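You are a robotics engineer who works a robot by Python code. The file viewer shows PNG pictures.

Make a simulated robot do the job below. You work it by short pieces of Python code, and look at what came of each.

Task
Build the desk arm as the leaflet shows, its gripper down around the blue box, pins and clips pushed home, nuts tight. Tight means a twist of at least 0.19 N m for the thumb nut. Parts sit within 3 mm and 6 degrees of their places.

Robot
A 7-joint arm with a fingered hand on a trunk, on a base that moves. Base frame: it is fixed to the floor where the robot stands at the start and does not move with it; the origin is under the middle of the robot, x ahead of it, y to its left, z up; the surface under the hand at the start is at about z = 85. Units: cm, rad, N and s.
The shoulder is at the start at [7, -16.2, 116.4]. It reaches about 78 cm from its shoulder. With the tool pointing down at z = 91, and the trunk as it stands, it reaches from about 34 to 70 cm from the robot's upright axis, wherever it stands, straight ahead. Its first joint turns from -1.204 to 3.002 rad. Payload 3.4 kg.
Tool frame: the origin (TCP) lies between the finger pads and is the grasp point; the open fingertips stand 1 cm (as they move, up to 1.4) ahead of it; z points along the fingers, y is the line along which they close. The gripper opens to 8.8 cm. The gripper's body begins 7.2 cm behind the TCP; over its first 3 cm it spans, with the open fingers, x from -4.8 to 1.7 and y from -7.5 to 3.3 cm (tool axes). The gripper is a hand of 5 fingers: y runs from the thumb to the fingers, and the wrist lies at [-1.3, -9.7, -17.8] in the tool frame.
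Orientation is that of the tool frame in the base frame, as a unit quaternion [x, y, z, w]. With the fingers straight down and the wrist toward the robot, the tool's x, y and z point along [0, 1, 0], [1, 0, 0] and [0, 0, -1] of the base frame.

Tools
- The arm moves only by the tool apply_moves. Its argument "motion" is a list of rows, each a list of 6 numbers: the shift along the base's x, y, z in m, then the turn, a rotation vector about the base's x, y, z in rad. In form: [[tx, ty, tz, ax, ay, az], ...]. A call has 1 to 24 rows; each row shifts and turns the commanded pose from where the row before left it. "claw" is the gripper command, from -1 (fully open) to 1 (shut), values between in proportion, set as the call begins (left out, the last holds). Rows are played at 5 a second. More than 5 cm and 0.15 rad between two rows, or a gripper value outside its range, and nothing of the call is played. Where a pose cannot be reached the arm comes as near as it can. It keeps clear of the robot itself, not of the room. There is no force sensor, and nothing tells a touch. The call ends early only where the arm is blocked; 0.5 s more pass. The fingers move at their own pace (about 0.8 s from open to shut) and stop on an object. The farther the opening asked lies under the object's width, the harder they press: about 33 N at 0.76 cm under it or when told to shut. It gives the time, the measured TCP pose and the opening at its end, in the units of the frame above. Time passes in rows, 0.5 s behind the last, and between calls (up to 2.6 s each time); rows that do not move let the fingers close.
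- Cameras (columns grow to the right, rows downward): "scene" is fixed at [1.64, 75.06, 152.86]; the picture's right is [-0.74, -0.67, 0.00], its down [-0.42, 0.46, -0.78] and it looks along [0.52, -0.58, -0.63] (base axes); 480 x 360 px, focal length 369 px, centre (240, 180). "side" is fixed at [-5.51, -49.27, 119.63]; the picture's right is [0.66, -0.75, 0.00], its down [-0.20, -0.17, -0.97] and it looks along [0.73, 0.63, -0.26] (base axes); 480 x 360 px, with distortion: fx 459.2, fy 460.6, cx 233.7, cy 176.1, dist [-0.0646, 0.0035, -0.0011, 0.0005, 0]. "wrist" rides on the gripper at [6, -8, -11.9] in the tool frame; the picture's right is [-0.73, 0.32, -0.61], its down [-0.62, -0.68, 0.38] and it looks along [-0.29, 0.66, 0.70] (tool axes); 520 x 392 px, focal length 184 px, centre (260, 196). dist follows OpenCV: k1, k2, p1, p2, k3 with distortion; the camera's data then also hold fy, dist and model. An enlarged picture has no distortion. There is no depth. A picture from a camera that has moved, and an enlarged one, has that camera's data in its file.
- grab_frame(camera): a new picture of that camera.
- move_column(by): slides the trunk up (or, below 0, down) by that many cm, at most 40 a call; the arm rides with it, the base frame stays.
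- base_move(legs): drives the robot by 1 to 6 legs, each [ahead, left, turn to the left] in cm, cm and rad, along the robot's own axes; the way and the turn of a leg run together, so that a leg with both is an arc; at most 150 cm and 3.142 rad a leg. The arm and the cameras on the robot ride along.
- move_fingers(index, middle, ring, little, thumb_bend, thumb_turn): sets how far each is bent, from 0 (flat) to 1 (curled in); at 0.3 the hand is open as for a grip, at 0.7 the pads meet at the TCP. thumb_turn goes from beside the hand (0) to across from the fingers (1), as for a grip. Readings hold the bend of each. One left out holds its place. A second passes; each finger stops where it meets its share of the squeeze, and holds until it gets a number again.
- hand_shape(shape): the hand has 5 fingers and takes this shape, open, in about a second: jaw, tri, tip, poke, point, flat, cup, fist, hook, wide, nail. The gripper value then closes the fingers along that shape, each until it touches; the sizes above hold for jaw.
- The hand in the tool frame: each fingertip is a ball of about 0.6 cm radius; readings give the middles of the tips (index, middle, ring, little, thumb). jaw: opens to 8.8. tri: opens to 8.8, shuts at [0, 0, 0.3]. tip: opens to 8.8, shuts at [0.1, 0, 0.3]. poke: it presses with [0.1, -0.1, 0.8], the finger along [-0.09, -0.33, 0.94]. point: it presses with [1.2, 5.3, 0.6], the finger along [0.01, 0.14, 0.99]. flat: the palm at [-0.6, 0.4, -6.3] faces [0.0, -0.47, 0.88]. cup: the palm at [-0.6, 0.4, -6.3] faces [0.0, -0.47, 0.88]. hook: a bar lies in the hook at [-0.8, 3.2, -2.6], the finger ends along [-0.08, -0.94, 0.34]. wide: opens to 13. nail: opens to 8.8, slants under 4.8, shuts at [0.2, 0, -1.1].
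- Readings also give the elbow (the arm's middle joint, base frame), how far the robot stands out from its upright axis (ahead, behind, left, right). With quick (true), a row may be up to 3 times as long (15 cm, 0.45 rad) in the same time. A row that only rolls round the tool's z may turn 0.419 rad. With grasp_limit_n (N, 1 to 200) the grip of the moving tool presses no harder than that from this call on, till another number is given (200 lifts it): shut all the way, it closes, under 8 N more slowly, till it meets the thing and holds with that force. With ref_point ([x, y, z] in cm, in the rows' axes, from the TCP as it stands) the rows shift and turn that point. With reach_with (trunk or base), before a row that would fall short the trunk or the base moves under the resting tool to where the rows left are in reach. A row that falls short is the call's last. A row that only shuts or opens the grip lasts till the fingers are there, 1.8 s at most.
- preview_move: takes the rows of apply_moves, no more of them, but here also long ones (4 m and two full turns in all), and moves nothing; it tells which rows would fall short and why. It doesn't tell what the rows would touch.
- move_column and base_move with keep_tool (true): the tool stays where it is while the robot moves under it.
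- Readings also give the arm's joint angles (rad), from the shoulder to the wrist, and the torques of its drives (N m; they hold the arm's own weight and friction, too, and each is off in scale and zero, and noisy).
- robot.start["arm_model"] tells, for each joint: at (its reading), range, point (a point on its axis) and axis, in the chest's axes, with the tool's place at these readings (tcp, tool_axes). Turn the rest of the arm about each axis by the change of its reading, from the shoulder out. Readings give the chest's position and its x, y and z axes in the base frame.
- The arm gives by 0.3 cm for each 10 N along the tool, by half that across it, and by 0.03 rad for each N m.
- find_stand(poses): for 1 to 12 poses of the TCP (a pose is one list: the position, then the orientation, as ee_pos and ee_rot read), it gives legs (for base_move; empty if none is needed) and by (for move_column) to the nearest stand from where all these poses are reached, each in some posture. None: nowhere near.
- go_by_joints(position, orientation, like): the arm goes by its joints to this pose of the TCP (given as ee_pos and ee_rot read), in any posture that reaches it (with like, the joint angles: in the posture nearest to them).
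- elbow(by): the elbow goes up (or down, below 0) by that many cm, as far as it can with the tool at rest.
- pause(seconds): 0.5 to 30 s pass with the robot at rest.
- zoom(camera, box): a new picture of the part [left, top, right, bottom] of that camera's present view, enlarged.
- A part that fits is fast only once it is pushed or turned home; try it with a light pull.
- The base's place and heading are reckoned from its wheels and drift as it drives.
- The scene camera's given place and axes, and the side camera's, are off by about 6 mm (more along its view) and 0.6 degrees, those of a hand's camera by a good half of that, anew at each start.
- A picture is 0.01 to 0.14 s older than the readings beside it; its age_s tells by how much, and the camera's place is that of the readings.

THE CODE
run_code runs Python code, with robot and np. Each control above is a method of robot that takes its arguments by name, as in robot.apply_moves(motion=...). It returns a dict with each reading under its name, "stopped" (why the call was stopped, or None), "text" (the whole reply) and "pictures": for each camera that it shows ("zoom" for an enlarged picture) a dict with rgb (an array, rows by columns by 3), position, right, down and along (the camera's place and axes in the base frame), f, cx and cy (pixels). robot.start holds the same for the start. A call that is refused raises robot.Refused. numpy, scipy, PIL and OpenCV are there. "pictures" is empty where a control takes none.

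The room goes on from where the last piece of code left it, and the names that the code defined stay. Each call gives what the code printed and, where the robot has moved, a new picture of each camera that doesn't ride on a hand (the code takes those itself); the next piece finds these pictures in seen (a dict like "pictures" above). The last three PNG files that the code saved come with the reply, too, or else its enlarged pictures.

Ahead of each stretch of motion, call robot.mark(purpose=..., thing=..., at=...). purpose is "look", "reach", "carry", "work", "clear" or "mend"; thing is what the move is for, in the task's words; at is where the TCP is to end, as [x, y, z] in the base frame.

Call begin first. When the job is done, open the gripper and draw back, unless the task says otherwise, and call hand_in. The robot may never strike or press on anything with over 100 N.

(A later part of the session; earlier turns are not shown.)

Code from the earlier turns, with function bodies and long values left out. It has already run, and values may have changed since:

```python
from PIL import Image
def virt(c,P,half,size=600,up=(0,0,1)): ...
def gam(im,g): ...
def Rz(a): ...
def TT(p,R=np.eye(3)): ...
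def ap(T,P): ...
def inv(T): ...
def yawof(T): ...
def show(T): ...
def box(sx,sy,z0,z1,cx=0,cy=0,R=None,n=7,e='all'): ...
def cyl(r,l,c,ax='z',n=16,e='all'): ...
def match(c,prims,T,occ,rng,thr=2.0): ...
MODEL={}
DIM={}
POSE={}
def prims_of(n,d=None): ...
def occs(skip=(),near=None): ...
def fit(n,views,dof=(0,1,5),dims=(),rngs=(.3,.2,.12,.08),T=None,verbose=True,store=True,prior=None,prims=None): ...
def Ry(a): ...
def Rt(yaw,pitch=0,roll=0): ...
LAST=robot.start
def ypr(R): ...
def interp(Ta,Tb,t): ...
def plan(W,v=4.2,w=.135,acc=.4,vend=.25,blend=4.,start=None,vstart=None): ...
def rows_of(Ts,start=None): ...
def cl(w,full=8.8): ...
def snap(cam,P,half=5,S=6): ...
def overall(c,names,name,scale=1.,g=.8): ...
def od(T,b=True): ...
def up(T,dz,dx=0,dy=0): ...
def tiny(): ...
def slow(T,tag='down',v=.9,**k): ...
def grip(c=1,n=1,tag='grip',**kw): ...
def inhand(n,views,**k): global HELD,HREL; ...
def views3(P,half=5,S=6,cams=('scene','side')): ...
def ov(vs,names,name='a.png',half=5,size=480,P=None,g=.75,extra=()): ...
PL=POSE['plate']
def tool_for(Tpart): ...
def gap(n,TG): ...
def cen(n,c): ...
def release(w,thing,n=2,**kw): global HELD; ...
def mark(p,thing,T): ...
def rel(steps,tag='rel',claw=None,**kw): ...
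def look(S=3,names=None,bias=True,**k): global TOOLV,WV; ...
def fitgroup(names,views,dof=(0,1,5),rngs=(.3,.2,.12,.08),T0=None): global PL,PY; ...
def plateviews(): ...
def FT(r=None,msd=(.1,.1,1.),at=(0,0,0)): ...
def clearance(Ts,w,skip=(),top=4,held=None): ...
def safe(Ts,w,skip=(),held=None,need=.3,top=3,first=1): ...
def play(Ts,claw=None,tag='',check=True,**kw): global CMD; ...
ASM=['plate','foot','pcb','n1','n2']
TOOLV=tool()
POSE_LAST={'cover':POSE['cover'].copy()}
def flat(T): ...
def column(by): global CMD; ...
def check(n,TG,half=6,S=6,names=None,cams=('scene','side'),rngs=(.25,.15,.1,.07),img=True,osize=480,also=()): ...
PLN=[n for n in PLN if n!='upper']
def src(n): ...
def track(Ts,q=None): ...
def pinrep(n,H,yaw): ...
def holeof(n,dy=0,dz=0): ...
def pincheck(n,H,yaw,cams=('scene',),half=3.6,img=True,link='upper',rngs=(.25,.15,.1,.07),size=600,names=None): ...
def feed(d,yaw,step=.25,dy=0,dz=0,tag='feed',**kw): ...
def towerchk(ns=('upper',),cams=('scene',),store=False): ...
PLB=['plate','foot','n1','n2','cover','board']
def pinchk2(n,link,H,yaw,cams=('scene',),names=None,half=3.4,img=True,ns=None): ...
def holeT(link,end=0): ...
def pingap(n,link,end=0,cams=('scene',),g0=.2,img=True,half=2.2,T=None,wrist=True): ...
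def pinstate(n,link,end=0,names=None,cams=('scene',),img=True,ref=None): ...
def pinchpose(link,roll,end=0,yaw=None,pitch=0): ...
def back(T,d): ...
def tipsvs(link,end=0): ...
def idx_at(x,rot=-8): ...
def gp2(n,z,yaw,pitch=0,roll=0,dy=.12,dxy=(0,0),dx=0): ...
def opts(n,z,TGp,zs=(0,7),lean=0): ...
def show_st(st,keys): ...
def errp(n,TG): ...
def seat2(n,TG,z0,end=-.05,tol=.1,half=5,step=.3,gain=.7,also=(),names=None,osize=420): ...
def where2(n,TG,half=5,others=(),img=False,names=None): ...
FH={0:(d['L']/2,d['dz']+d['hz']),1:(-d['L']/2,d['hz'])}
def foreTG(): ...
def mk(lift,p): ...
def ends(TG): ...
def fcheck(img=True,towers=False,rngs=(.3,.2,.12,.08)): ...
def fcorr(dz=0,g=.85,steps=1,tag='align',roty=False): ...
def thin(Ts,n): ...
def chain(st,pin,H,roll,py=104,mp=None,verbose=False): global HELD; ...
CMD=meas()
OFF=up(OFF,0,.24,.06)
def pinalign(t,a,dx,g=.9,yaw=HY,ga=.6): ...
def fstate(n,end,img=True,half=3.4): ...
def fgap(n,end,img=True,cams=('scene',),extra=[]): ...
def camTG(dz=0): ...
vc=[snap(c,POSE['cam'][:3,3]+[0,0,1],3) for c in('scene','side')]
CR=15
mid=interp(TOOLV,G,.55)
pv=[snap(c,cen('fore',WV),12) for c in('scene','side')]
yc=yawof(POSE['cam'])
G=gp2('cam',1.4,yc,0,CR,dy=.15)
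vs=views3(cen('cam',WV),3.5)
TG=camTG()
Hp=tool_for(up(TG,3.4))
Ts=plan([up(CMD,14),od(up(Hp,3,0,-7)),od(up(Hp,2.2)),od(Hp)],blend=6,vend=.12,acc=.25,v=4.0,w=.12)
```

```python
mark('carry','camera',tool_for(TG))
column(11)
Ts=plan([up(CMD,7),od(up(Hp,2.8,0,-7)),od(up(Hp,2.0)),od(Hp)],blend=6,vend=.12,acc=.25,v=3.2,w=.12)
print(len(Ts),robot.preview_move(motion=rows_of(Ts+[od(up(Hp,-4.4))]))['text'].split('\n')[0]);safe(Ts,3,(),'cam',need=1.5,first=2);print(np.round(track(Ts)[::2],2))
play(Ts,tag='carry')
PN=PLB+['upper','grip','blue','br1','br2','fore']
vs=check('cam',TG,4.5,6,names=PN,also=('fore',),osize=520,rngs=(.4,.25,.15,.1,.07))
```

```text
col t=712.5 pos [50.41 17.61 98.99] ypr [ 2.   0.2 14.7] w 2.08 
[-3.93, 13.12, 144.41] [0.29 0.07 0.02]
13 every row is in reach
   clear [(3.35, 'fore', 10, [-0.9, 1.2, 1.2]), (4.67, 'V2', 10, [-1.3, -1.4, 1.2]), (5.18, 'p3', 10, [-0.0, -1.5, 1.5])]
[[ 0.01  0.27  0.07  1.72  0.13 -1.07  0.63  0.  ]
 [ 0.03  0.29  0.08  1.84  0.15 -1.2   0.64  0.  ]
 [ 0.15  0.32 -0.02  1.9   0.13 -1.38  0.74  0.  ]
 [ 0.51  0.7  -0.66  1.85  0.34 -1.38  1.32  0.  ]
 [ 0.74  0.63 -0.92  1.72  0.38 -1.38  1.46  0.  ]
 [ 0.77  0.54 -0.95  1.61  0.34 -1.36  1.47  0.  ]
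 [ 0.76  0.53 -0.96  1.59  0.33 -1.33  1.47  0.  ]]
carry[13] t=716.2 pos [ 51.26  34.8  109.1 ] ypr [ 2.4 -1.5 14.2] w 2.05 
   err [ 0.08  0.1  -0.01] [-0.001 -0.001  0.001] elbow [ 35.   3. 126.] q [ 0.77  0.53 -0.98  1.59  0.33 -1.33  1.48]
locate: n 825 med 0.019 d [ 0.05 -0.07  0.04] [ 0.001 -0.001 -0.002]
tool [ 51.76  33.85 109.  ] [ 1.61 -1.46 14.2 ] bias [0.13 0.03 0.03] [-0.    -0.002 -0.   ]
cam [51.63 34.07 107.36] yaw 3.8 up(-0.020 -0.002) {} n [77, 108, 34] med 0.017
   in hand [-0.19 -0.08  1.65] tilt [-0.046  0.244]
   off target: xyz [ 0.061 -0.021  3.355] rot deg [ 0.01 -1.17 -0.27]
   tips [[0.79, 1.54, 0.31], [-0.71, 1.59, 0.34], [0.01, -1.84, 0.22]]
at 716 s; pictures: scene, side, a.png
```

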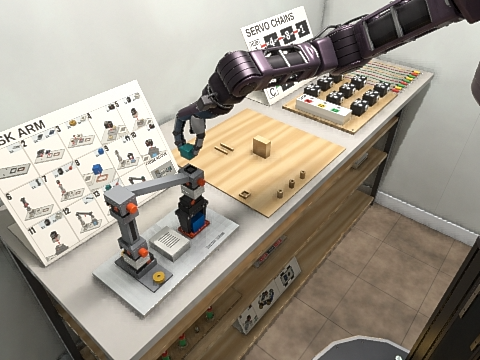

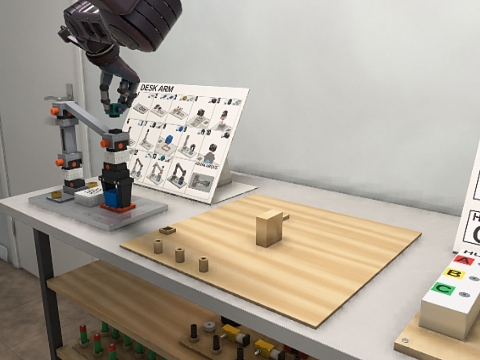

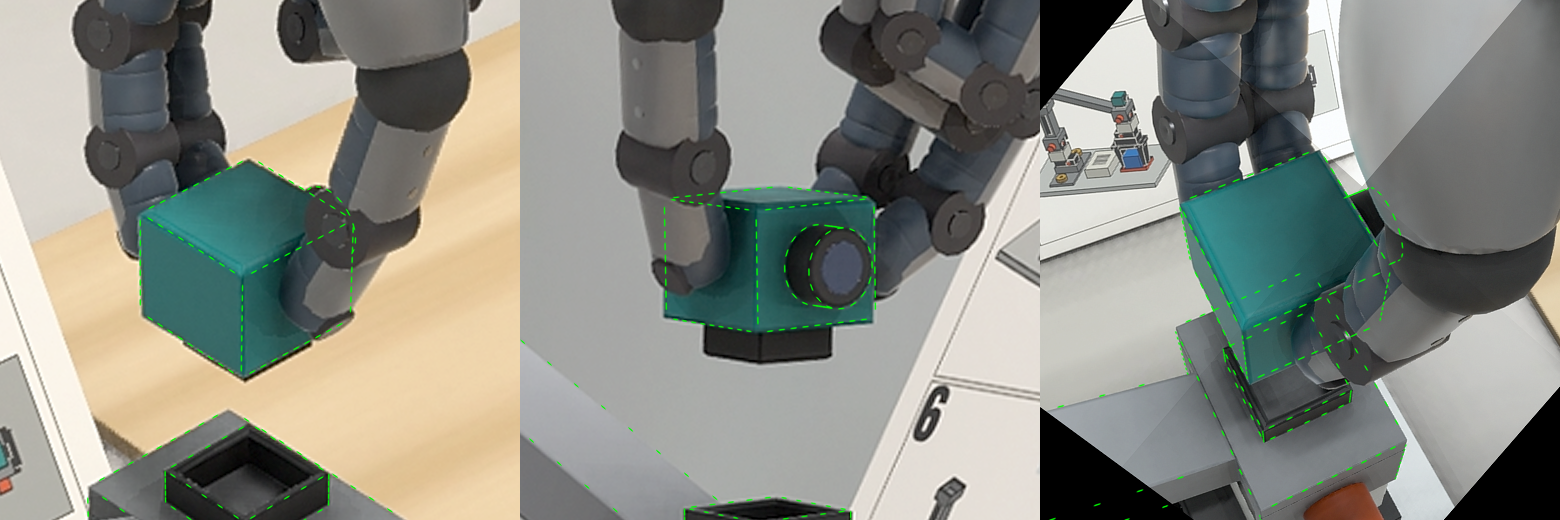

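```python
MODEL['cam']=lambda sx,sy,z0,h,lr,ll,pw,pl:[box(sx,sy,z0,h,n=9),cyl(lr,ll,(0,-sy/2-ll/2,(z0+h)/2),'y'),box(pw,pw,z0-pl,z0,n=7,e='notop')]
DIM['cam'].update(pw=1.55,pl=.62)
fit('cam',vs,dof=range(6),dims=('pw','pl'),rngs=(.15,.1,.07));inhand('cam',vs,rngs=(.1,.07));gap('cam',TG)
e=errp('cam',TG);dz=.95-e[2]
rel([(-.3*e[0],-.3*e[1],dz*q,0,.15,0) for q in (.28,.28,.28)]+[(0,0,dz*.16)],tag='align')
vs=check('cam',TG,4.5,6,names=PN,also=('fore',),osize=460)
```

```text
cam [51.62 34.07 107.36] yaw 3.8 up(-0.015 -0.005) {'pw': 1.53, 'pl': 0.67} n [97, 139, 34] med 0.015
cam [51.62 34.07 107.36] yaw 3.8 up(-0.015 -0.005) {} n [97, 139, 34] med 0.016
   in hand [-0.19 -0.1   1.65] tilt [-0.041  0.241]
   off target: xyz [ 0.047 -0.017  3.357] rot deg [ 0.2  -0.88 -0.26]
align[4] t=717.5 pos [ 51.23  34.7  106.76] ypr [ 2.3 -1.8 13.7] w 2.05 
   err [ 0.09 -0.01  0.06] [-0.009 -0.003  0.001] elbow [ 35.   4. 125.] q [ 0.76  0.52 -1.01  1.52  0.32 -1.27  1.5 ]
locate: n 836 med 0.017 d [0.02 0.01 0.08] [ 0.004  0.001 -0.   ]
tool [ 51.7   33.83 106.71] [ 1.64 -1.87 13.92] bias [0.11 0.   0.14] [-0.005 -0.003  0.   ]
cam [51.54 34.06 105.07] yaw 3.3 up(-0.005 -0.001) {} n [98, 136, 34] med 0.017
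   in hand [-0.17 -0.1   1.65] tilt [-0.038  0.24 ]
   off target: xyz [-0.03  -0.023  1.068] rot deg [ 0.02 -0.3  -0.71]
   tips [[0.79, 1.54, 0.31], [-0.71, 1.59, 0.34], [0.04, -1.86, 0.19]]
at 717 s; pictures: scene, side, a.png
```

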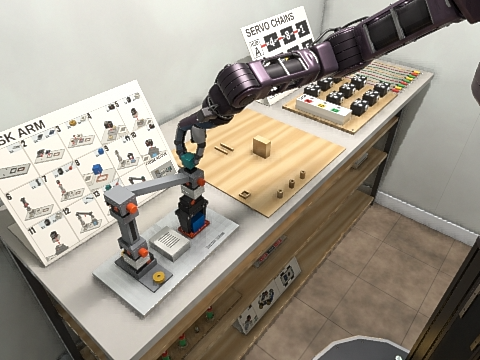

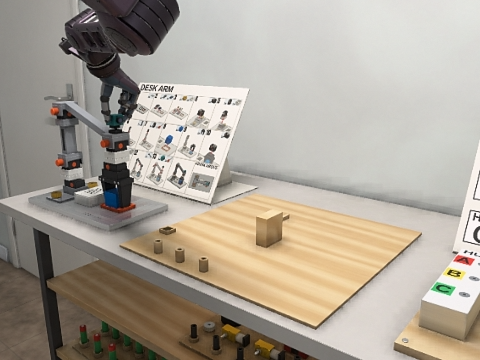

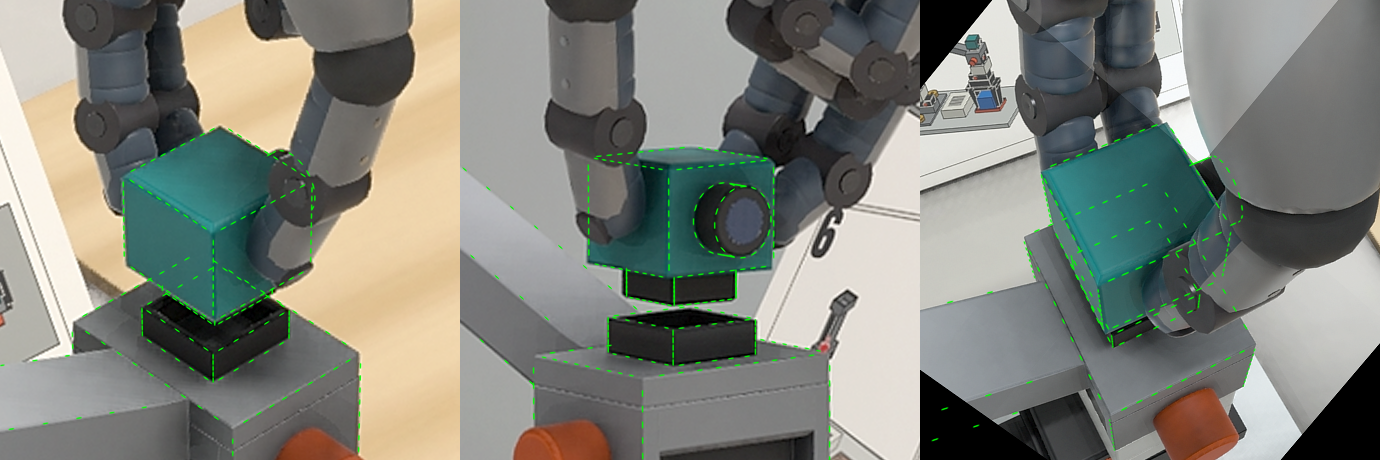

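```python
rel([(.015,.01,-.2),(0,0,-.2),(0,0,-.2),(0,0,-.22),(0,0,-.2)],tag='insert');print(FT())
vs=check('cam',TG,4.5,6,names=PLB+['upper','grip','blue','br1','br2'],also=('fore',),osize=460)
```

```text
insert[5] t=718.8 pos [ 51.21  34.74 105.71] ypr [ 2.3 -1.8 13.8] w 2.05 
   err [0.06 0.02 0.03] [-0.007 -0.005  0.001] elbow [ 35.   4. 125.] q [ 0.75  0.51 -1.02  1.5   0.3  -1.24  1.5 ]
F [-0.7 -1.3  3.9] M [-0.09 -0.07  0.04]
locate: n 712 med 0.022 d [0.04 0.02 0.16] [ 0.002 -0.    -0.001]
tool [ 51.7   33.87 105.74] [ 1.61 -1.73 13.9 ] bias [0.1  0.03 0.19] [-0.005 -0.005  0.   ]
cam [51.61 34.11 104.13] yaw 3.7 up(-0.013 -0.002) {} n [84, 103, 34] med 0.017
   in hand [-0.15 -0.04  1.62] tilt [-0.043  0.238]
   off target: xyz [0.039 0.023 0.123] rot deg [ 0.08 -0.76 -0.38]
   tips [[0.79, 1.54, 0.31], [-0.71, 1.59, 0.34], [0.04, -1.86, 0.19]]
at 719 s; pictures: scene, side, a.png
```

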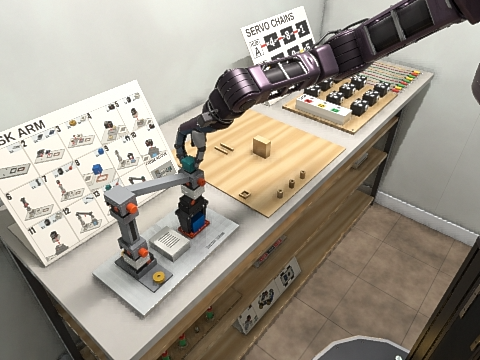

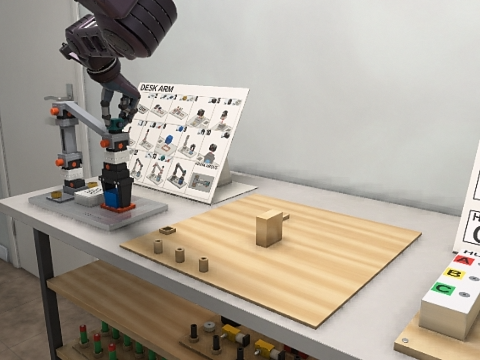

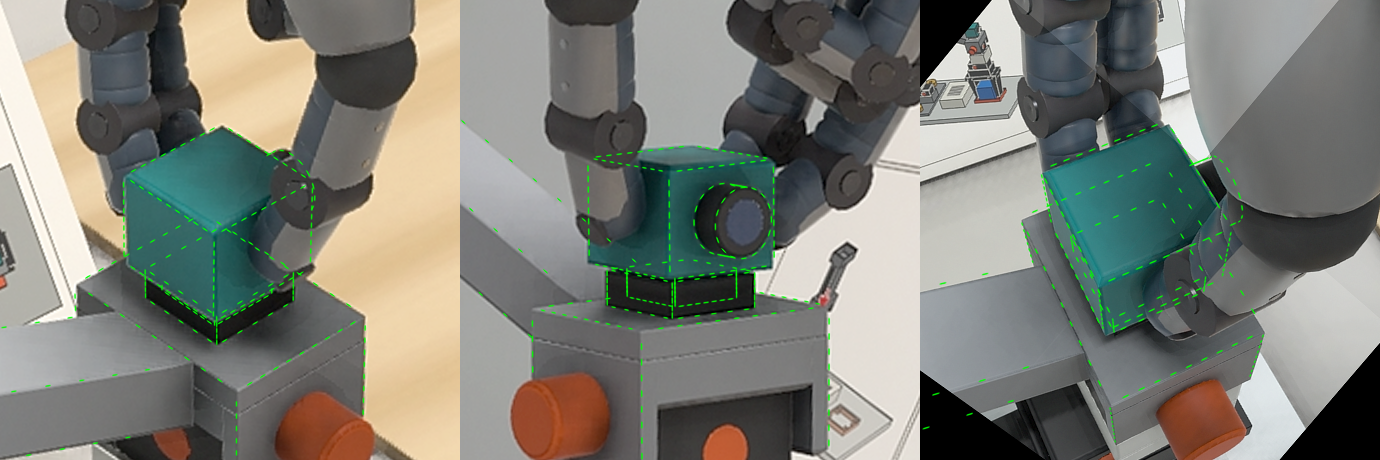

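```python
n='cam';PLNs=PLB+['upper','grip','blue','br1'];POSE_LAST[n]=POSE[n].copy();mark('work','camera',tool_for(TG));FF=POSE['fore'].copy()
def camstate(img=True):
    look(names=PLNs,bias=False);POSE['cam']=POSE_LAST['cam'];vs=views3(cen('cam',WV)-[0,0,1.5],5)
    inhand('cam',vs,rngs=(.3,.2,.1,.07));POSE_LAST['cam']=POSE['cam'].copy()
    fit('fore',[snap(c,cen('fore',WV),12) for c in('scene','side')]+[vs[2]],dof=range(6),verbose=False)
    p=ap(POSE['fore'],[0,FH[1][0],3]);p0=ap(FF,[0,FH[1][0],3]);print('   wrist block moved',np.round(PL[:3,:3].T@(p-p0),3));gap('cam',camTG());print('  ',FT(),[LAST['fingertips'][i] for i in(0,1,4)])
    ov(vs,['cam','fore'],half=4.5,size=420) if img else tiny()
rel([(0,0,0)]+[(0,0,-.22)]*4,tag='press',claw=1,grasp_limit_n=20);camstate()
```

```text
press[5] t=719.8 pos [ 51.34  34.72 105.56] ypr [ 2.4 -1.4 14.1] w 1.79 
   err [ 0.19 -0.    0.76] [-0.001 -0.01   0.001] elbow [ 35.   4. 125.] q [ 0.74  0.51 -1.01  1.48  0.29 -1.22  1.5 ]
locate: n 706 med 0.023 d [-0.13  0.04  0.1 ] [ 0.    -0.004 -0.002]
tool [ 51.66  33.87 105.52] [ 1.59 -1.17 14.08] 
cam [51.62 34.10 103.99] yaw 2.6 up(-0.013 -0.013) {} n [80, 105, 32] med 0.023
   in hand [-0.14  0.    1.54] tilt [-0.034  0.231]
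   wrist block moved [-0.014 -0.024 -0.059]
   off target: xyz [0.065 0.043 0.044] rot deg [ 0.71 -0.81 -1.16]
   F [-0.5 -2.5 14.7] M [-0.06 -0.07  0.04] [[0.72, 1.36, 0.4], [-0.89, 1.47, 0.35], [0.04, -1.86, 0.19]]
at 720 s; pictures: scene, side, a.png
```

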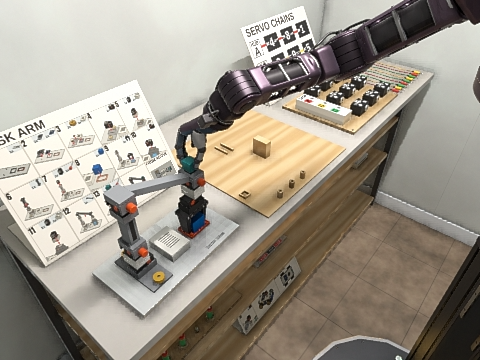

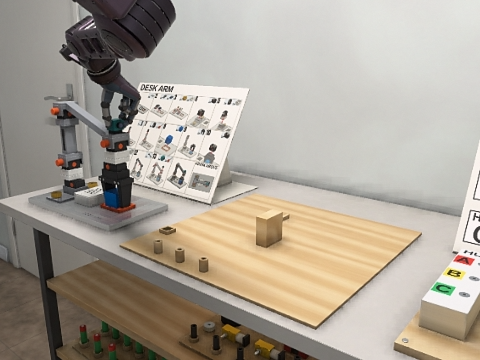

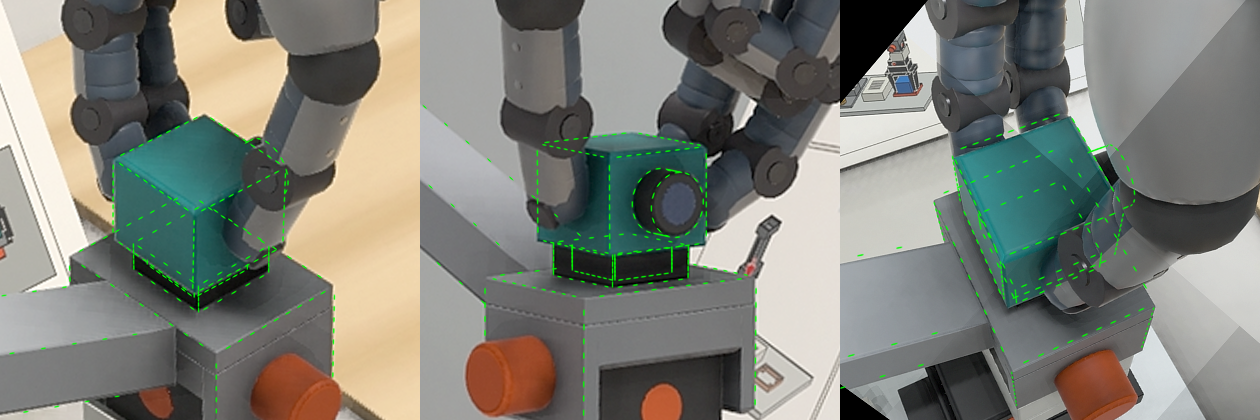

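```python
rel([(0,0,.41)]*3,tag='pull',claw=1,grasp_limit_n=12);POSE_LAST['cam']=up(POSE_LAST['cam'],.3);camstate()
```

```text
pull[3] t=721.0 pos [ 51.34  34.74 105.94] ypr [ 2.3 -1.8 13.8] w 1.72 
   err [ 0.19  0.02 -0.09] [-0.006 -0.003  0.001] elbow [ 35.   4. 125.] q [ 0.75  0.51 -1.01  1.5   0.3  -1.25  1.5 ]
locate: n 678 med 0.021 d [-0.06  0.03  0.06] [ 0.    -0.001 -0.002]
tool [ 51.73  33.88 105.86] [ 1.56 -1.77 13.85] 
cam [51.58 34.08 104.20] yaw 3.4 up(-0.006 0.006) {} n [79, 111, 33] med 0.017
   in hand [-0.2  -0.09  1.67] tilt [-0.036  0.246]
   wrist block moved [-0.092 -0.034  0.152]
   off target: xyz [0.085 0.026 0.042] rot deg [-0.39 -0.29 -0.86]
   F [ 0.1 -1.6 -0.9] M [ 0.02 -0.06  0.09] [[0.72, 1.36, 0.4], [-0.89, 1.47, 0.35], [0.01, -1.91, 0.26]]
at 721 s; pictures: scene, side, a.png
```

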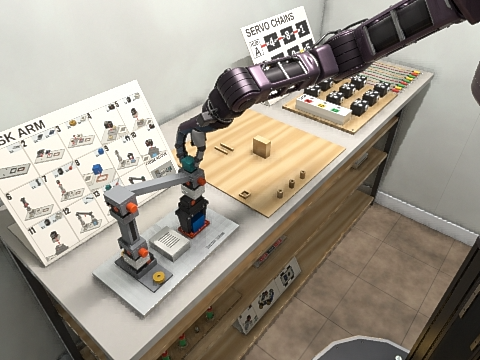

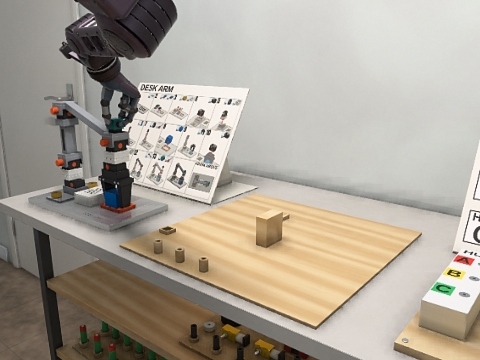

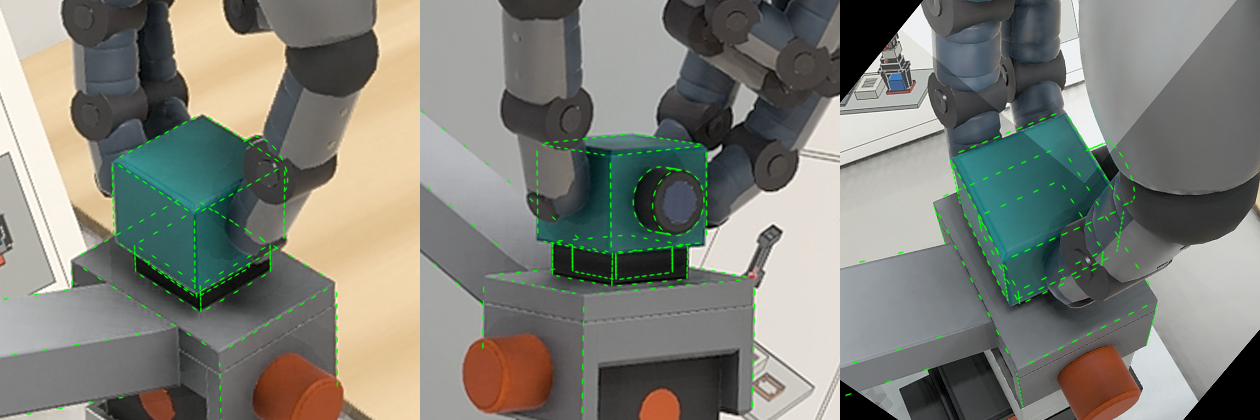

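```python
rel([(0,0,-.17),(0,0,-.15)],check=False)
release(4.2,'camera',n=1,grasp_limit_n=10);ASM.append('cam')
POSE['fore']=FF.copy();POSE['cam']=camTG(.04)
BIAS=(np.array([.1,.05,.05]),np.eye(3))
END=TT([42,20,115],Rt(2,8,14));mark('clear','camera',END)
Ts=plan([up(CMD,6),od(END)],blend=4,vend=.2,acc=.35,v=3.5);safe(Ts,4.2,(),need=.5,first=1)
play(Ts,tag='clear')
look(names=PLB,bias=False);overall(WV,ASM,'a.png',.8)
```

```text
rel[2] t=721.8 pos [ 51.39  34.84 105.87] ypr [ 2.3 -1.8 13.9] w 1.72 
   err [0.24 0.12 0.16] [-0.004 -0.005  0.001] elbow [ 35.   4. 125.] q [ 0.74  0.51 -1.01  1.49  0.3  -1.24  1.5 ]
open[1] t=723.3 pos [ 51.29  34.67 105.66] ypr [ 2.3 -1.8 13.8] w 4.19 
   tips [[0.74, 2.69, 0.32], [-0.8, 2.68, 0.28], [-0.03, -2.84, 0.29]]
   clear [(2.1, 'cam', 0, [-0.7, 2.7, 0.3]), (4.15, 'fore', 0, [-0.7, 2.7, 0.3]), (5.3, 'V2', 0, [-0.7, 2.7, 0.3])]
clear[9] t=726.3 pos [ 41.86  20.61 114.97] ypr [ 2.6  7.9 13.7] w 4.19 
   err [ 0.24 -0.11 -0.12] [-0.004  0.002 -0.002] elbow [ 41.  -4. 145.] q [ 1.7   0.91 -2.4   2.4   0.26 -1.42  2.49]
locate: n 559 med 0.019 d [-0.09 -0.    0.06] [ 0.003 -0.001 -0.003]
tool [ 42.05  19.83 114.9 ] [ 1.76  7.99 13.89]
at 726 s; pictures: scene, side, a.png
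```

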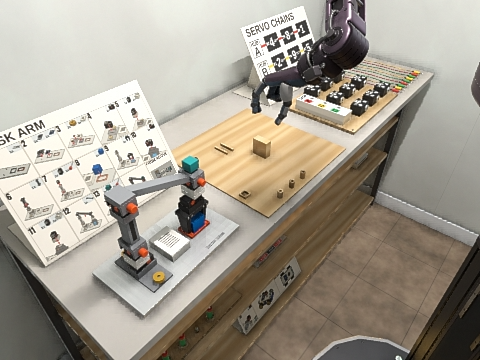

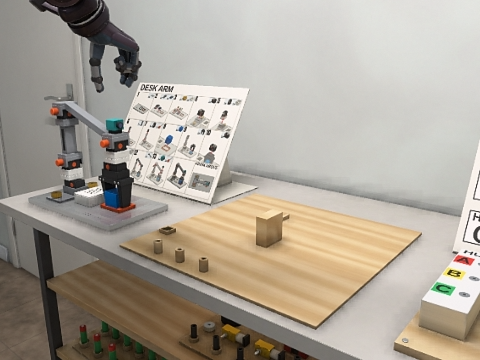

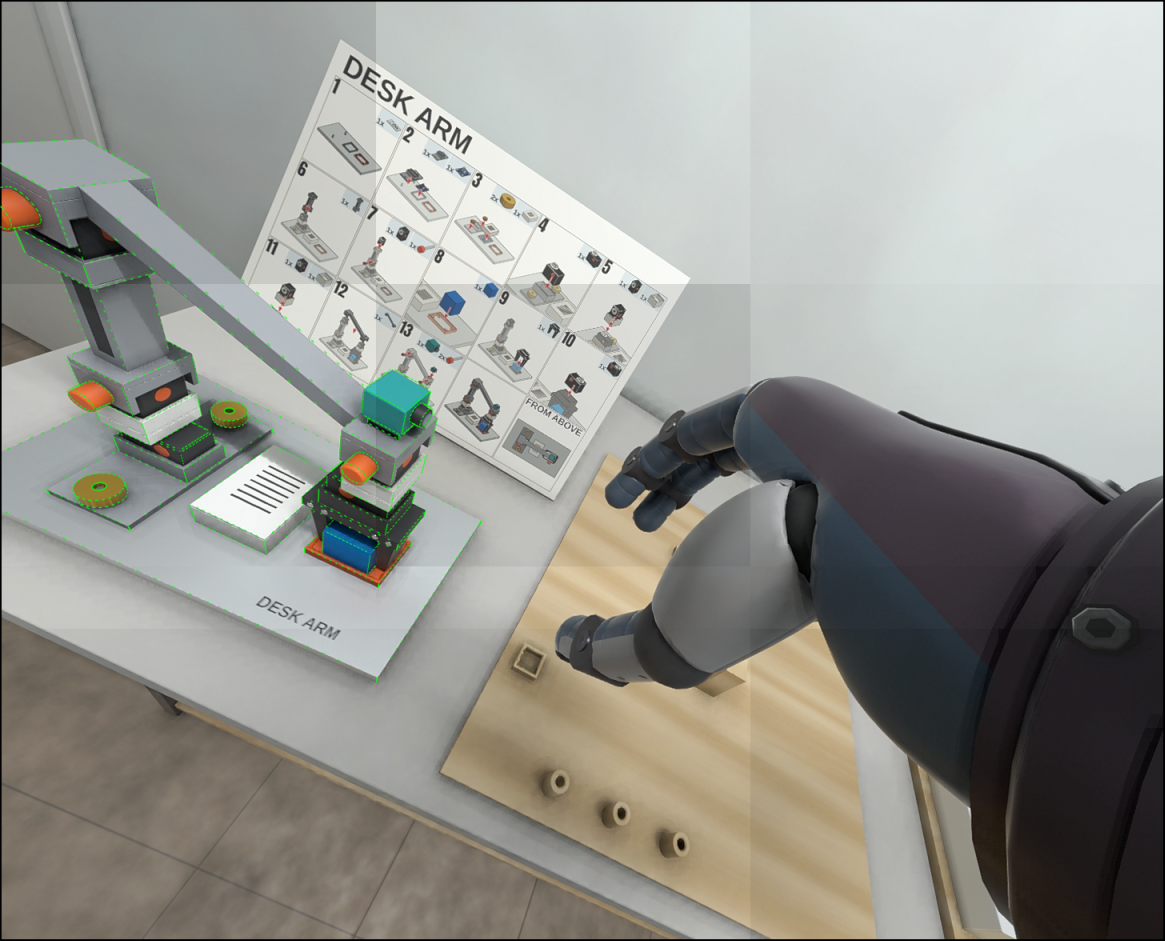

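```python
pv=plateviews();fitgroup(['plate','foot','cover','n1','n2'],pv,rngs=(.15,.1,.07))
look(names=PLB,bias=False)
nom={'foot':(0,8.12),'cover':(0,0),'HB':(0,8.12),'br1':(0,9.02),'V3':(0,9.02),'upper':(0,9.02),'V1':(0,9.02),'blue':(0,-8.12),'grip':(0,-8.12),'HA':(0,-8.12),'br2':(0,-9.02),'V2':(0,-9.02),'fore':(0,0),'cam':(0,-9.02)}
for q in ['fore','upper','br1','br2','grip','cam','blue','cover','foot','HB','HA','V3','V1','V2']:
    hf={'fore':12,'upper':7.5,'grip':7,'foot':8,'cover':6}.get(q,4.5)
    vs=views3(cen(q,WV),hf);T=fit(q,vs,dof=range(6),verbose=False,rngs=(.2,.12,.08),store=q in('fore','upper','br1','br2','grip','cam'));D=inv(PL)@T
    nm_=[len(match(c,prims_of(q),T,occs((q,)),.08)[0]) for c in vs]
    yw=(yawof(D)+90)%180-90;print('%-6s dx %+.2f dy %+.2f z %.2f yaw %+.1f tilt %.1f'%(q,D[0,3]-nom[q][0],D[1,3]-nom[q][1],D[2,3],yw,np.degrees(np.arccos(min(1,D[2,2])))),nm_)
for p,l,e in(('p1','upper',0),('p2','fore',0),('p3','fore',1)): print(p,end='');pingap(p,l,e,cams=('scene','side'),img=False)
C=PL[:3,3]+[0,0,11]
a=np.hstack([virt(snap(c,C,17),C,17,900)['rgb'] for c in('scene','side')]);Image.fromarray(gam(a,.85)).save('a.png')
L=np.array(Image.open('l3.png'))[:,1590:,:3];Image.fromarray(L).save('b.png')
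```

```text
group moved [-0.001 -0.001  0.   ] n 944 med 0.012 plate [50.85 43.02 86.33] yaw 4.2 up(0.000 0.000)
locate: n 559 med 0.020 d [-0.09 -0.01  0.06] [ 0.003 -0.001 -0.003]
tool [ 42.05  19.83 114.9 ] [ 1.76  7.99 13.89] 
fore   dx +0.02 dy +0.01 z 14.08 yaw -0.2 tilt 0.2 [173, 177, 148]
upper  dx +0.09 dy -0.04 z 7.41 yaw -0.5 tilt 0.0 [137, 136, 125]
br1    dx +0.04 dy -0.03 z 4.25 yaw +0.2 tilt 0.6 [58, 66, 56]
br2    dx -0.00 dy +0.02 z 10.85 yaw +0.5 tilt 0.5 [58, 65, 55]
grip   dx +0.02 dy +0.02 z -0.01 yaw +0.2 tilt 0.2 [134, 131, 137]
cam    dx -0.01 dy +0.02 z 17.72 yaw -0.6 tilt 0.3 [90, 116, 109]
blue   dx +0.09 dy +0.07 z 0.04 yaw +0.4 tilt 0.9 [40, 44, 41]
cover  dx +0.00 dy -0.01 z 0.01 yaw +0.4 tilt 0.0 [99, 67, 78]
foot   dx +0.05 dy -0.01 z -0.07 yaw +0.2 tilt 0.5 [128, 91, 110]
HB     dx +0.04 dy -0.09 z 0.52 yaw +1.0 tilt 0.9 [25, 47, 40]
HA     dx -0.01 dy -0.09 z 7.28 yaw -0.0 tilt 2.0 [42, 26, 21]
V3     dx +0.05 dy -0.09 z 5.27 yaw +0.7 tilt 0.6 [0, 3, 0]
V1     dx +0.18 dy +0.16 z 17.50 yaw -1.2 tilt 2.7 [5, 4, 1]
V2     dx +0.02 dy +0.15 z 11.86 yaw +0.8 tilt 1.9 [1, 4, 0]
p1   view gap 0.18 (score 26)   view gap 0.16 (score 13)   view gap 0.20 (score 10)  => gap 0.20
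p2   view gap 0.08 (score 27)   view gap 0.06 (score 16)   view gap 0.06 (score 9)  => gap 0.06
p3   view gap 0.08 (score 24)   view gap 0.10 (score 18)   view gap 0.08 (score 25)  => gap 0.08
at 726 s; pictures: t.png, a.png, b.png
```

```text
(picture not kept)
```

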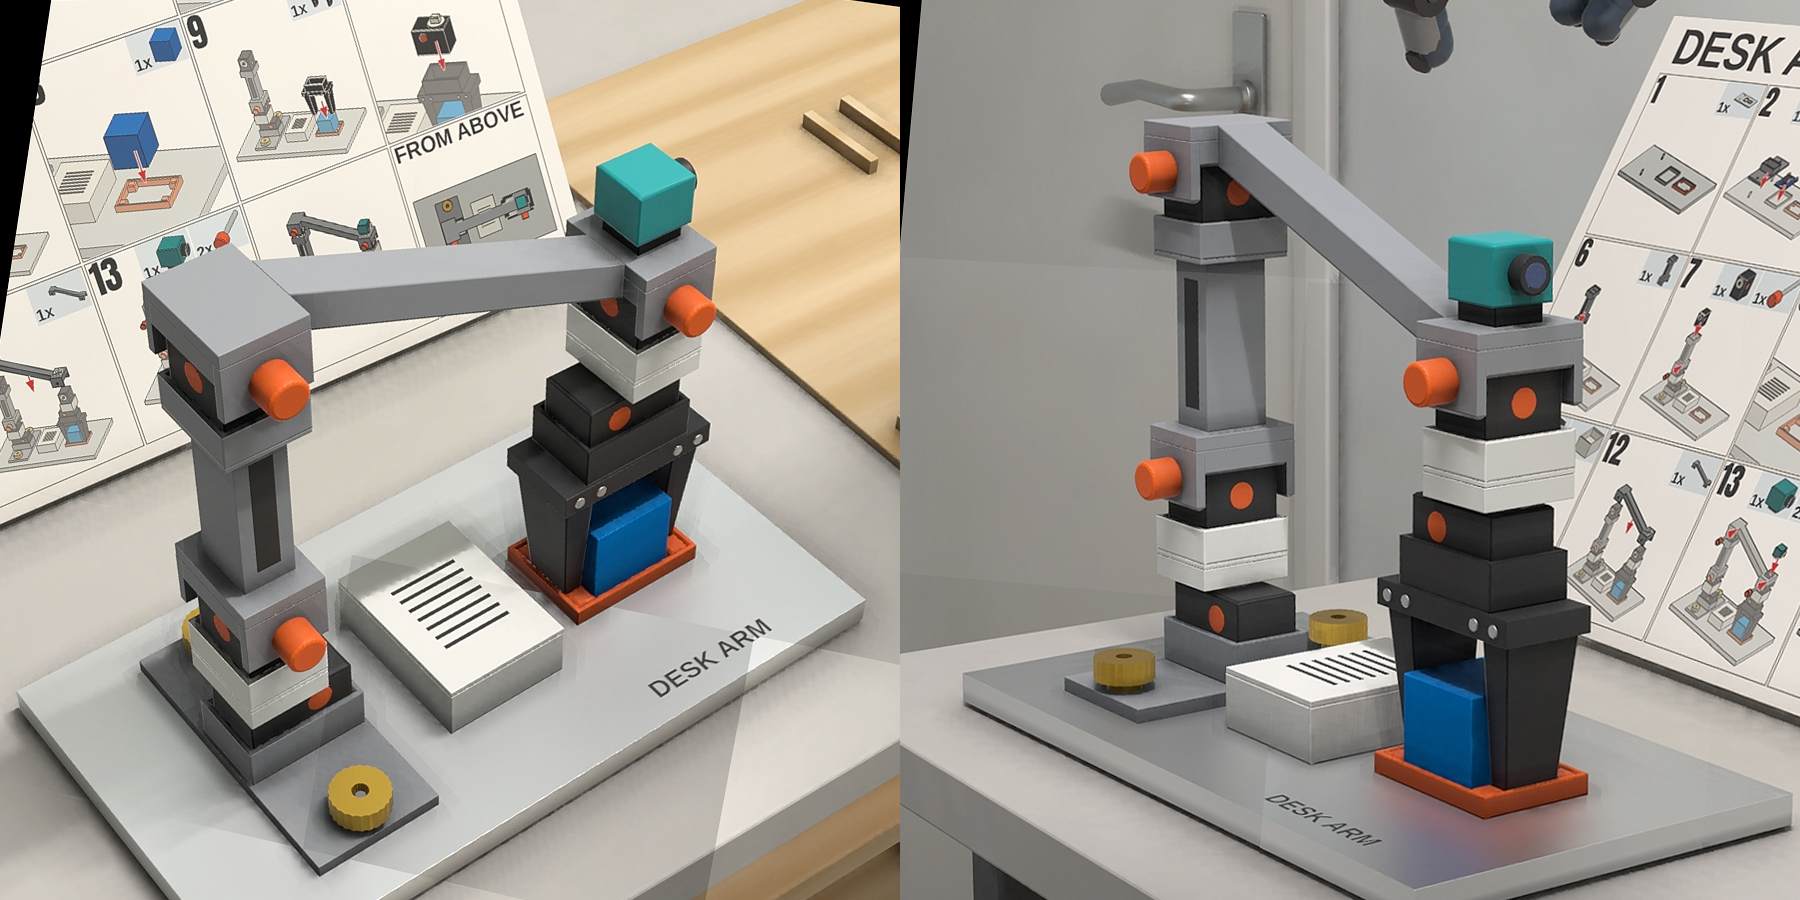

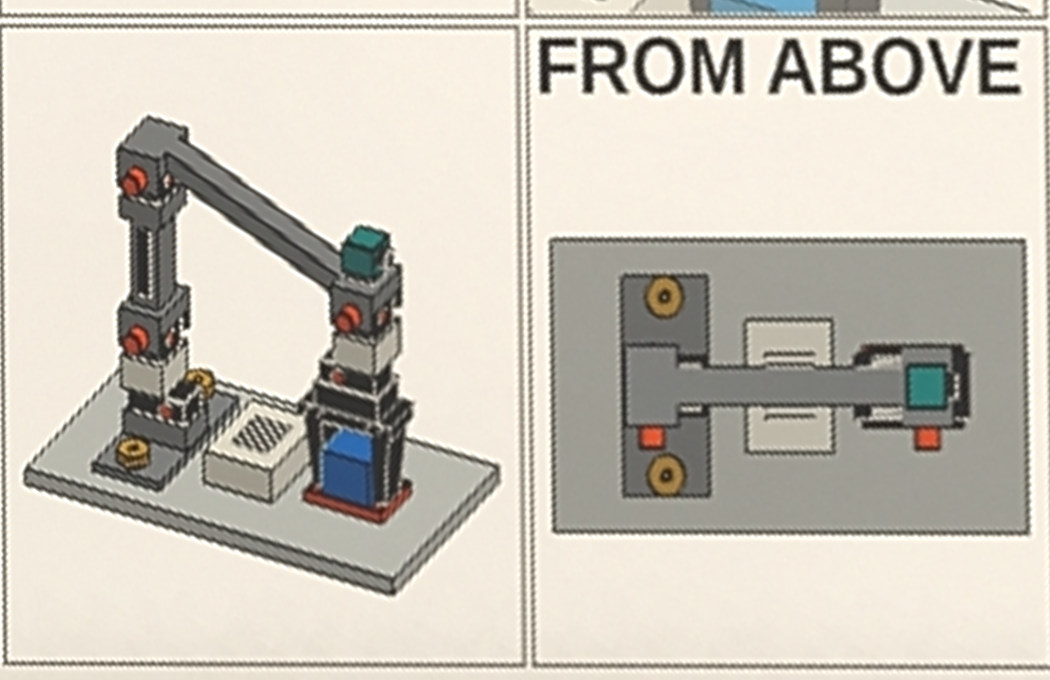

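```python
ims=[]
for p,l,e in(('p1','upper',0),('p2','fore',0),('p3','fore',1)):
    P=holeT(l,e)[:3,3];ims.append(np.hstack([virt(c,P,2.0,380)['rgb'] for c in views3(P,2.5)]))
Image.fromarray(gam(np.vstack(ims),.75)).save('a.png')
print(np.round((inv(PL)@POSE['p1'])[:3,3],2),np.round((inv(PL)@POSE['upper'])[:3,3],2))
```

```text
[-3.65  9.01  8.71] [0.09 8.98 7.41]
at 726 s; pictures: a.png
```

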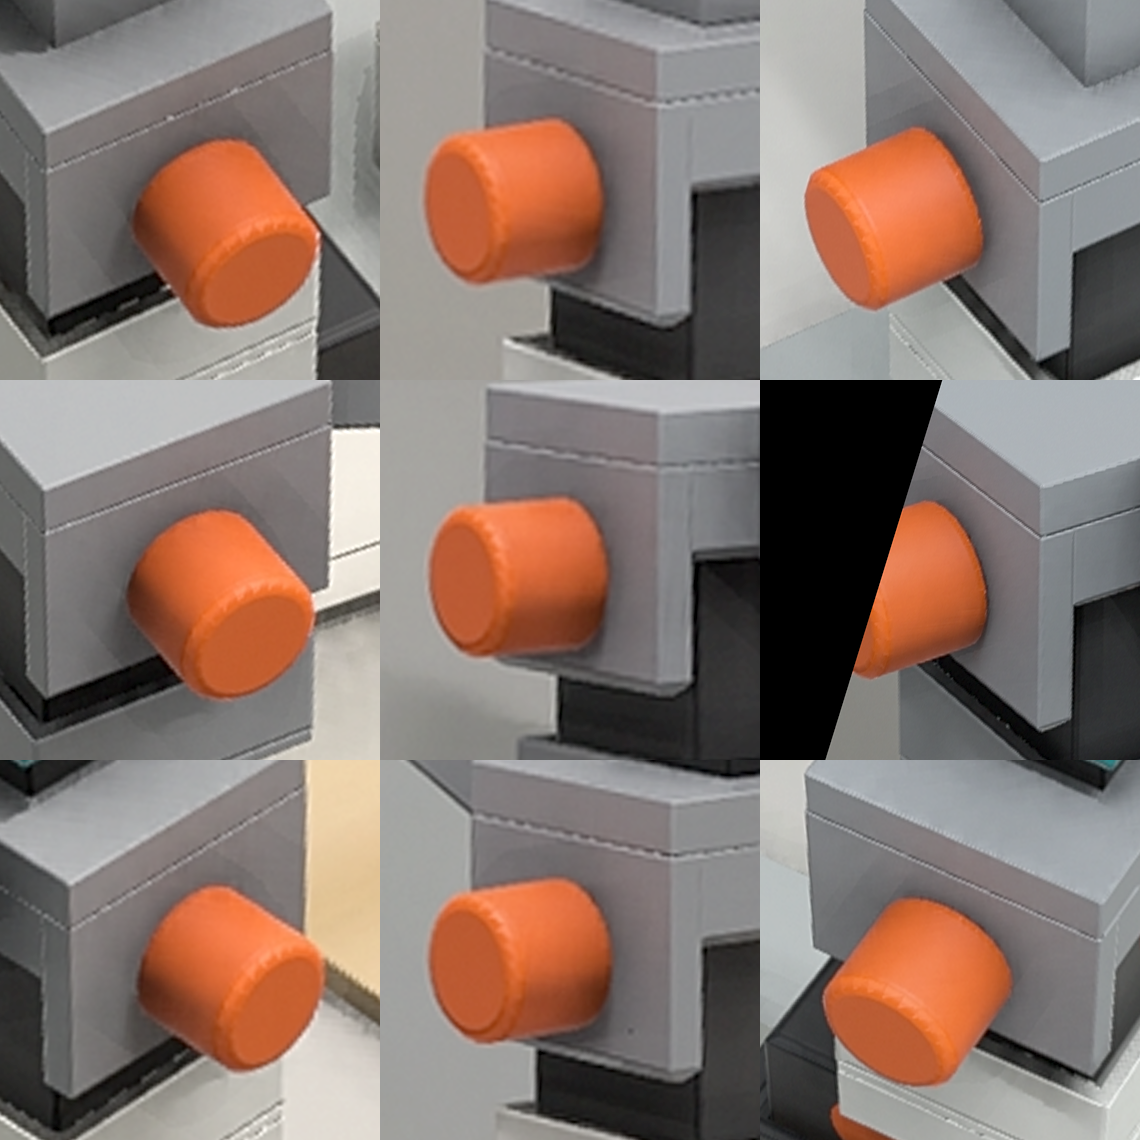

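```python
Hf=holeT('upper');HD=ap(POSE['p1'],[0,0,0]);ax=-Hf[:3,2];print(np.round(HD,2),np.round(ax,3))
TIP=np.array([.15,.1,.24])
def pokeT(d,R): return TT(HD-ax*(.6+d)-R@TIP,R)
BIAS=(np.array([.1,.08,.05]),np.eye(3))
for DZ in (14,19):
  for y,p,r in ((15,55,14),(30,55,14),(30,55,30),(40,60,10),(20,60,35)):
    R=Rt(y,p,r);H3=up(pokeT(3.5,R),DZ);mid=interp(TOOLV,H3,.5);mid[:3,3]=[39,36,max(113,H3[2,3])]
    Ts=plan([od(mid),od(H3)],blend=6,vend=.15,acc=.3,w=.135,v=4.2);ex=[od(up(pokeT(-.3,R),DZ))];k=track(Ts+ex)
    print(DZ,(y,p,r),len(Ts),robot.preview_move(motion=rows_of(Ts+ex))['text'][:90].split('\n')[0],np.round(k[-1],2),[(a[0],a[1]) for a in clearance([OFF@T for T in Ts]+[up(pokeT(3.5,R),q) for q in(12,8,4)],1,(),1)],[(a[0],a[1]) for a in clearance(pokeT(0,R),0,('p1',),2)])
tiny()
```

```text
[46.56 51.74 95.04] [0.998 0.065 0.   ]
14 (15, 55, 14) 11 would fall short: row 2, 3, 4, 5, 6, 7, 8, 10 (row 2: joint 3, 6 at its end (1 is at the s [ 1.18 -0.22 -2.54  0.86  0.01 -1.38  2.64  0.08] [(2.71, 'p2')] [(0.75, 'upper'), (1.13, 'V3')]
14 (30, 55, 14) 11 would fall short: row 2, 3, 4, 5, 6, 7, 9 (row 2: joint 3, 6 at its end (1 is at the shoul [ 0.88  0.16 -1.68  1.08 -0.91 -1.06  2.3   0.  ] [(2.57, 'p2')] [(0.59, 'upper'), (0.97, 'V3')]
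14 (30, 55, 30) 12 would fall short: row 2, 3, 4, 5, 6, 7 (row 2: joint 3, 6 at its end (1 is at the shoulder [ 0.82  0.23 -1.55  1.02 -1.32 -0.8   2.71  0.  ] [(2.46, 'p2')] [(0.46, 'upper'), (0.85, 'V3')]
14 (40, 60, 10) 12 would fall short: row 2, 3, 4, 5, 6, 7, 8, 9, 10 (row 2: joint 3, 6 at its end (1 is at th [ 0.81  0.18 -1.56  1.02 -1.23 -0.92  2.4   0.  ] [(2.6, 'p2')] [(0.56, 'upper'), (0.94, 'V3')]
14 (20, 60, 35) 12 would fall short: row 2, 3, 4, 5, 6, 7, 8, 9 (row 2: joint 3, 6 at its end (1 is at the sh [ 0.74  0.14 -1.45  0.9  -1.45 -0.91  2.73  0.  ] [(2.53, 'p2')] [(0.53, 'upper'), (0.9, 'V3')]
19 (15, 55, 14) 11 would fall short: row 2, 3, 4, 5, 6, 7, 8, 10 (row 2: joint 3, 6 at its end (1 is at the s [ 1.41 -0.17 -2.54  1.14  0.12 -1.38  2.63  0.13] [(2.71, 'p2')] [(0.75, 'upper'), (1.13, 'V3')]
19 (30, 55, 14) 11 would fall short: row 2, 3, 4, 5, 6, 7, 10 (row 2: joint 3, 6 at its end (1 is at the shou [ 1.02  0.23 -1.75  1.31 -0.74 -1.15  2.19  0.  ] [(2.57, 'p2')] [(0.59, 'upper'), (0.97, 'V3')]
19 (30, 55, 30) 12 would fall short: row 2, 3, 4, 5, 6, 7 (row 2: joint 3, 6 at its end (1 is at the shoulder [ 0.81  0.32 -1.4   1.26 -1.18 -0.73  2.43  0.  ] [(2.46, 'p2')] [(0.46, 'upper'), (0.85, 'V3')]
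19 (40, 60, 10) 12 would fall short: row 2, 3, 4, 5, 6, 7, 8, 9, 10 (row 2: joint 3, 6 at its end (1 is at th [ 0.91  0.27 -1.61  1.26 -1.02 -0.97  2.23  0.  ] [(2.6, 'p2')] [(0.56, 'upper'), (0.94, 'V3')]
19 (20, 60, 35) 12 would fall short: row 2, 3, 4, 5, 6, 7, 8, 9 (row 2: joint 3, 6 at its end (1 is at the sh [ 0.72  0.23 -1.3   1.18 -1.35 -0.82  2.46  0.  ] [(2.53, 'p2')] [(0.53, 'upper'), (0.9, 'V3')]
at 726 s; pictures: scene, side, t.png
```

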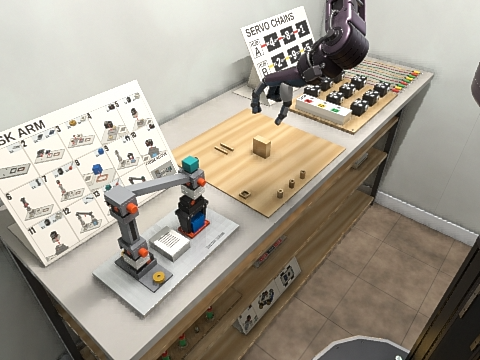

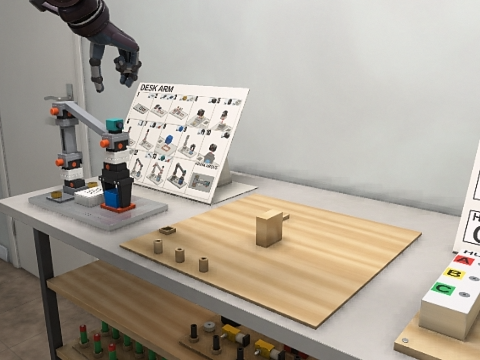

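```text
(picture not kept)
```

```python
for DZ in (14,19):
  for R,nm in ((Rz(np.radians(4))@Ry(np.radians(-60))@Rt(90),'y90p60'),(Rz(np.radians(4))@Ry(np.radians(-60))@Rt(60),'y60p60'),(Rz(np.radians(15))@Ry(np.radians(-55))@Rt(45),'y45p55')):
    for mo in (Rt(55,5,5),Rt(70,10,-10)):
        H3=up(pokeT(3.8,R),DZ);mid=TT([41,33,113],mo)
        Ts=plan([od(mid),od(H3)],blend=6,vend=.15,acc=.3,w=.14,v=4.2);ex=[od(up(pokeT(-.3,R),DZ))];k=track(Ts+ex)
        print(DZ,nm,len(Ts),robot.preview_move(motion=rows_of(Ts+ex))['text'][:70].split('\n')[0],np.round(k[-1],2),[(a[0],a[1]) for a in clearance([OFF@T for T in Ts]+[up(pokeT(3.8,R),q) for q in(12,8,4)],1,(),1)],[(a[0],a[1]) for a in clearance(pokeT(0,R),0,('p1',),2)])
tiny()
```

```text
14 y90p60 19 every row is in reach [ 1.49 -0.12 -2.53  1.24  0.15 -0.92  1.19  0.  ] [(3.47, 'p2')] [(0.92, 'upper'), (1.28, 'V3')]
14 y90p60 19 every row is in reach [ 1.49 -0.12 -2.53  1.24  0.15 -0.92  1.19  0.  ] [(3.47, 'p2')] [(0.92, 'upper'), (1.28, 'V3')]
14 y60p60 17 every row is in reach [ 1.35 -0.18 -2.53  1.11  0.06 -1.25  1.64  0.  ] [(3.27, 'p2')] [(0.85, 'upper'), (1.22, 'V3')]
14 y60p60 17 every row is in reach [ 1.35 -0.18 -2.53  1.11  0.06 -1.25  1.64  0.  ] [(3.27, 'p2')] [(0.85, 'upper'), (1.22, 'V3')]
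14 y45p55 16 every row is in reach [ 1.35 -0.11 -2.53  1.17 -0.08 -1.24  1.91  0.  ] [(3.17, 'p2')] [(0.76, 'upper'), (1.14, 'V3')]
14 y45p55 16 every row is in reach [ 1.34 -0.1  -2.49  1.17 -0.11 -1.24  1.88  0.  ] [(3.17, 'p2')] [(0.76, 'upper'), (1.14, 'V3')]
19 y90p60 19 every row is in reach [ 1.65 -0.11 -2.53  1.39  0.24 -0.93  1.19  0.  ] [(3.47, 'p2')] [(0.92, 'upper'), (1.28, 'V3')]
19 y90p60 19 every row is in reach [ 1.65 -0.11 -2.53  1.39  0.24 -0.93  1.19  0.  ] [(3.47, 'p2')] [(0.92, 'upper'), (1.28, 'V3')]
19 y60p60 17 every row is in reach [ 1.52 -0.16 -2.53  1.3   0.15 -1.3   1.64  0.  ] [(3.27, 'p2')] [(0.85, 'upper'), (1.22, 'V3')]
19 y60p60 17 every row is in reach [ 1.52 -0.16 -2.53  1.3   0.15 -1.3   1.64  0.  ] [(3.27, 'p2')] [(0.85, 'upper'), (1.22, 'V3')]
19 y45p55 16 every row is in reach [ 1.52 -0.1  -2.53  1.36  0.01 -1.29  1.9   0.  ] [(3.17, 'p2')] [(0.76, 'upper'), (1.14, 'V3')]
19 y45p55 16 every row is in reach [ 1.52 -0.1  -2.53  1.36  0.01 -1.29  1.9   0.  ] [(3.17, 'p2')] [(0.76, 'upper'), (1.14, 'V3')]
at 726 s; pictures: scene, side, t.png
```

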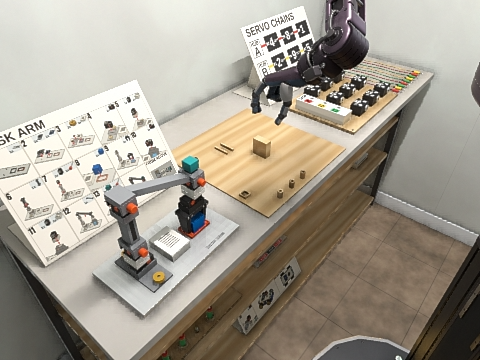

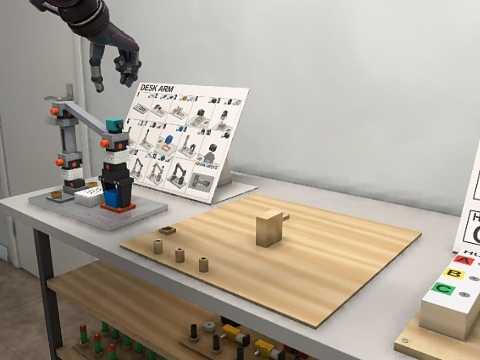

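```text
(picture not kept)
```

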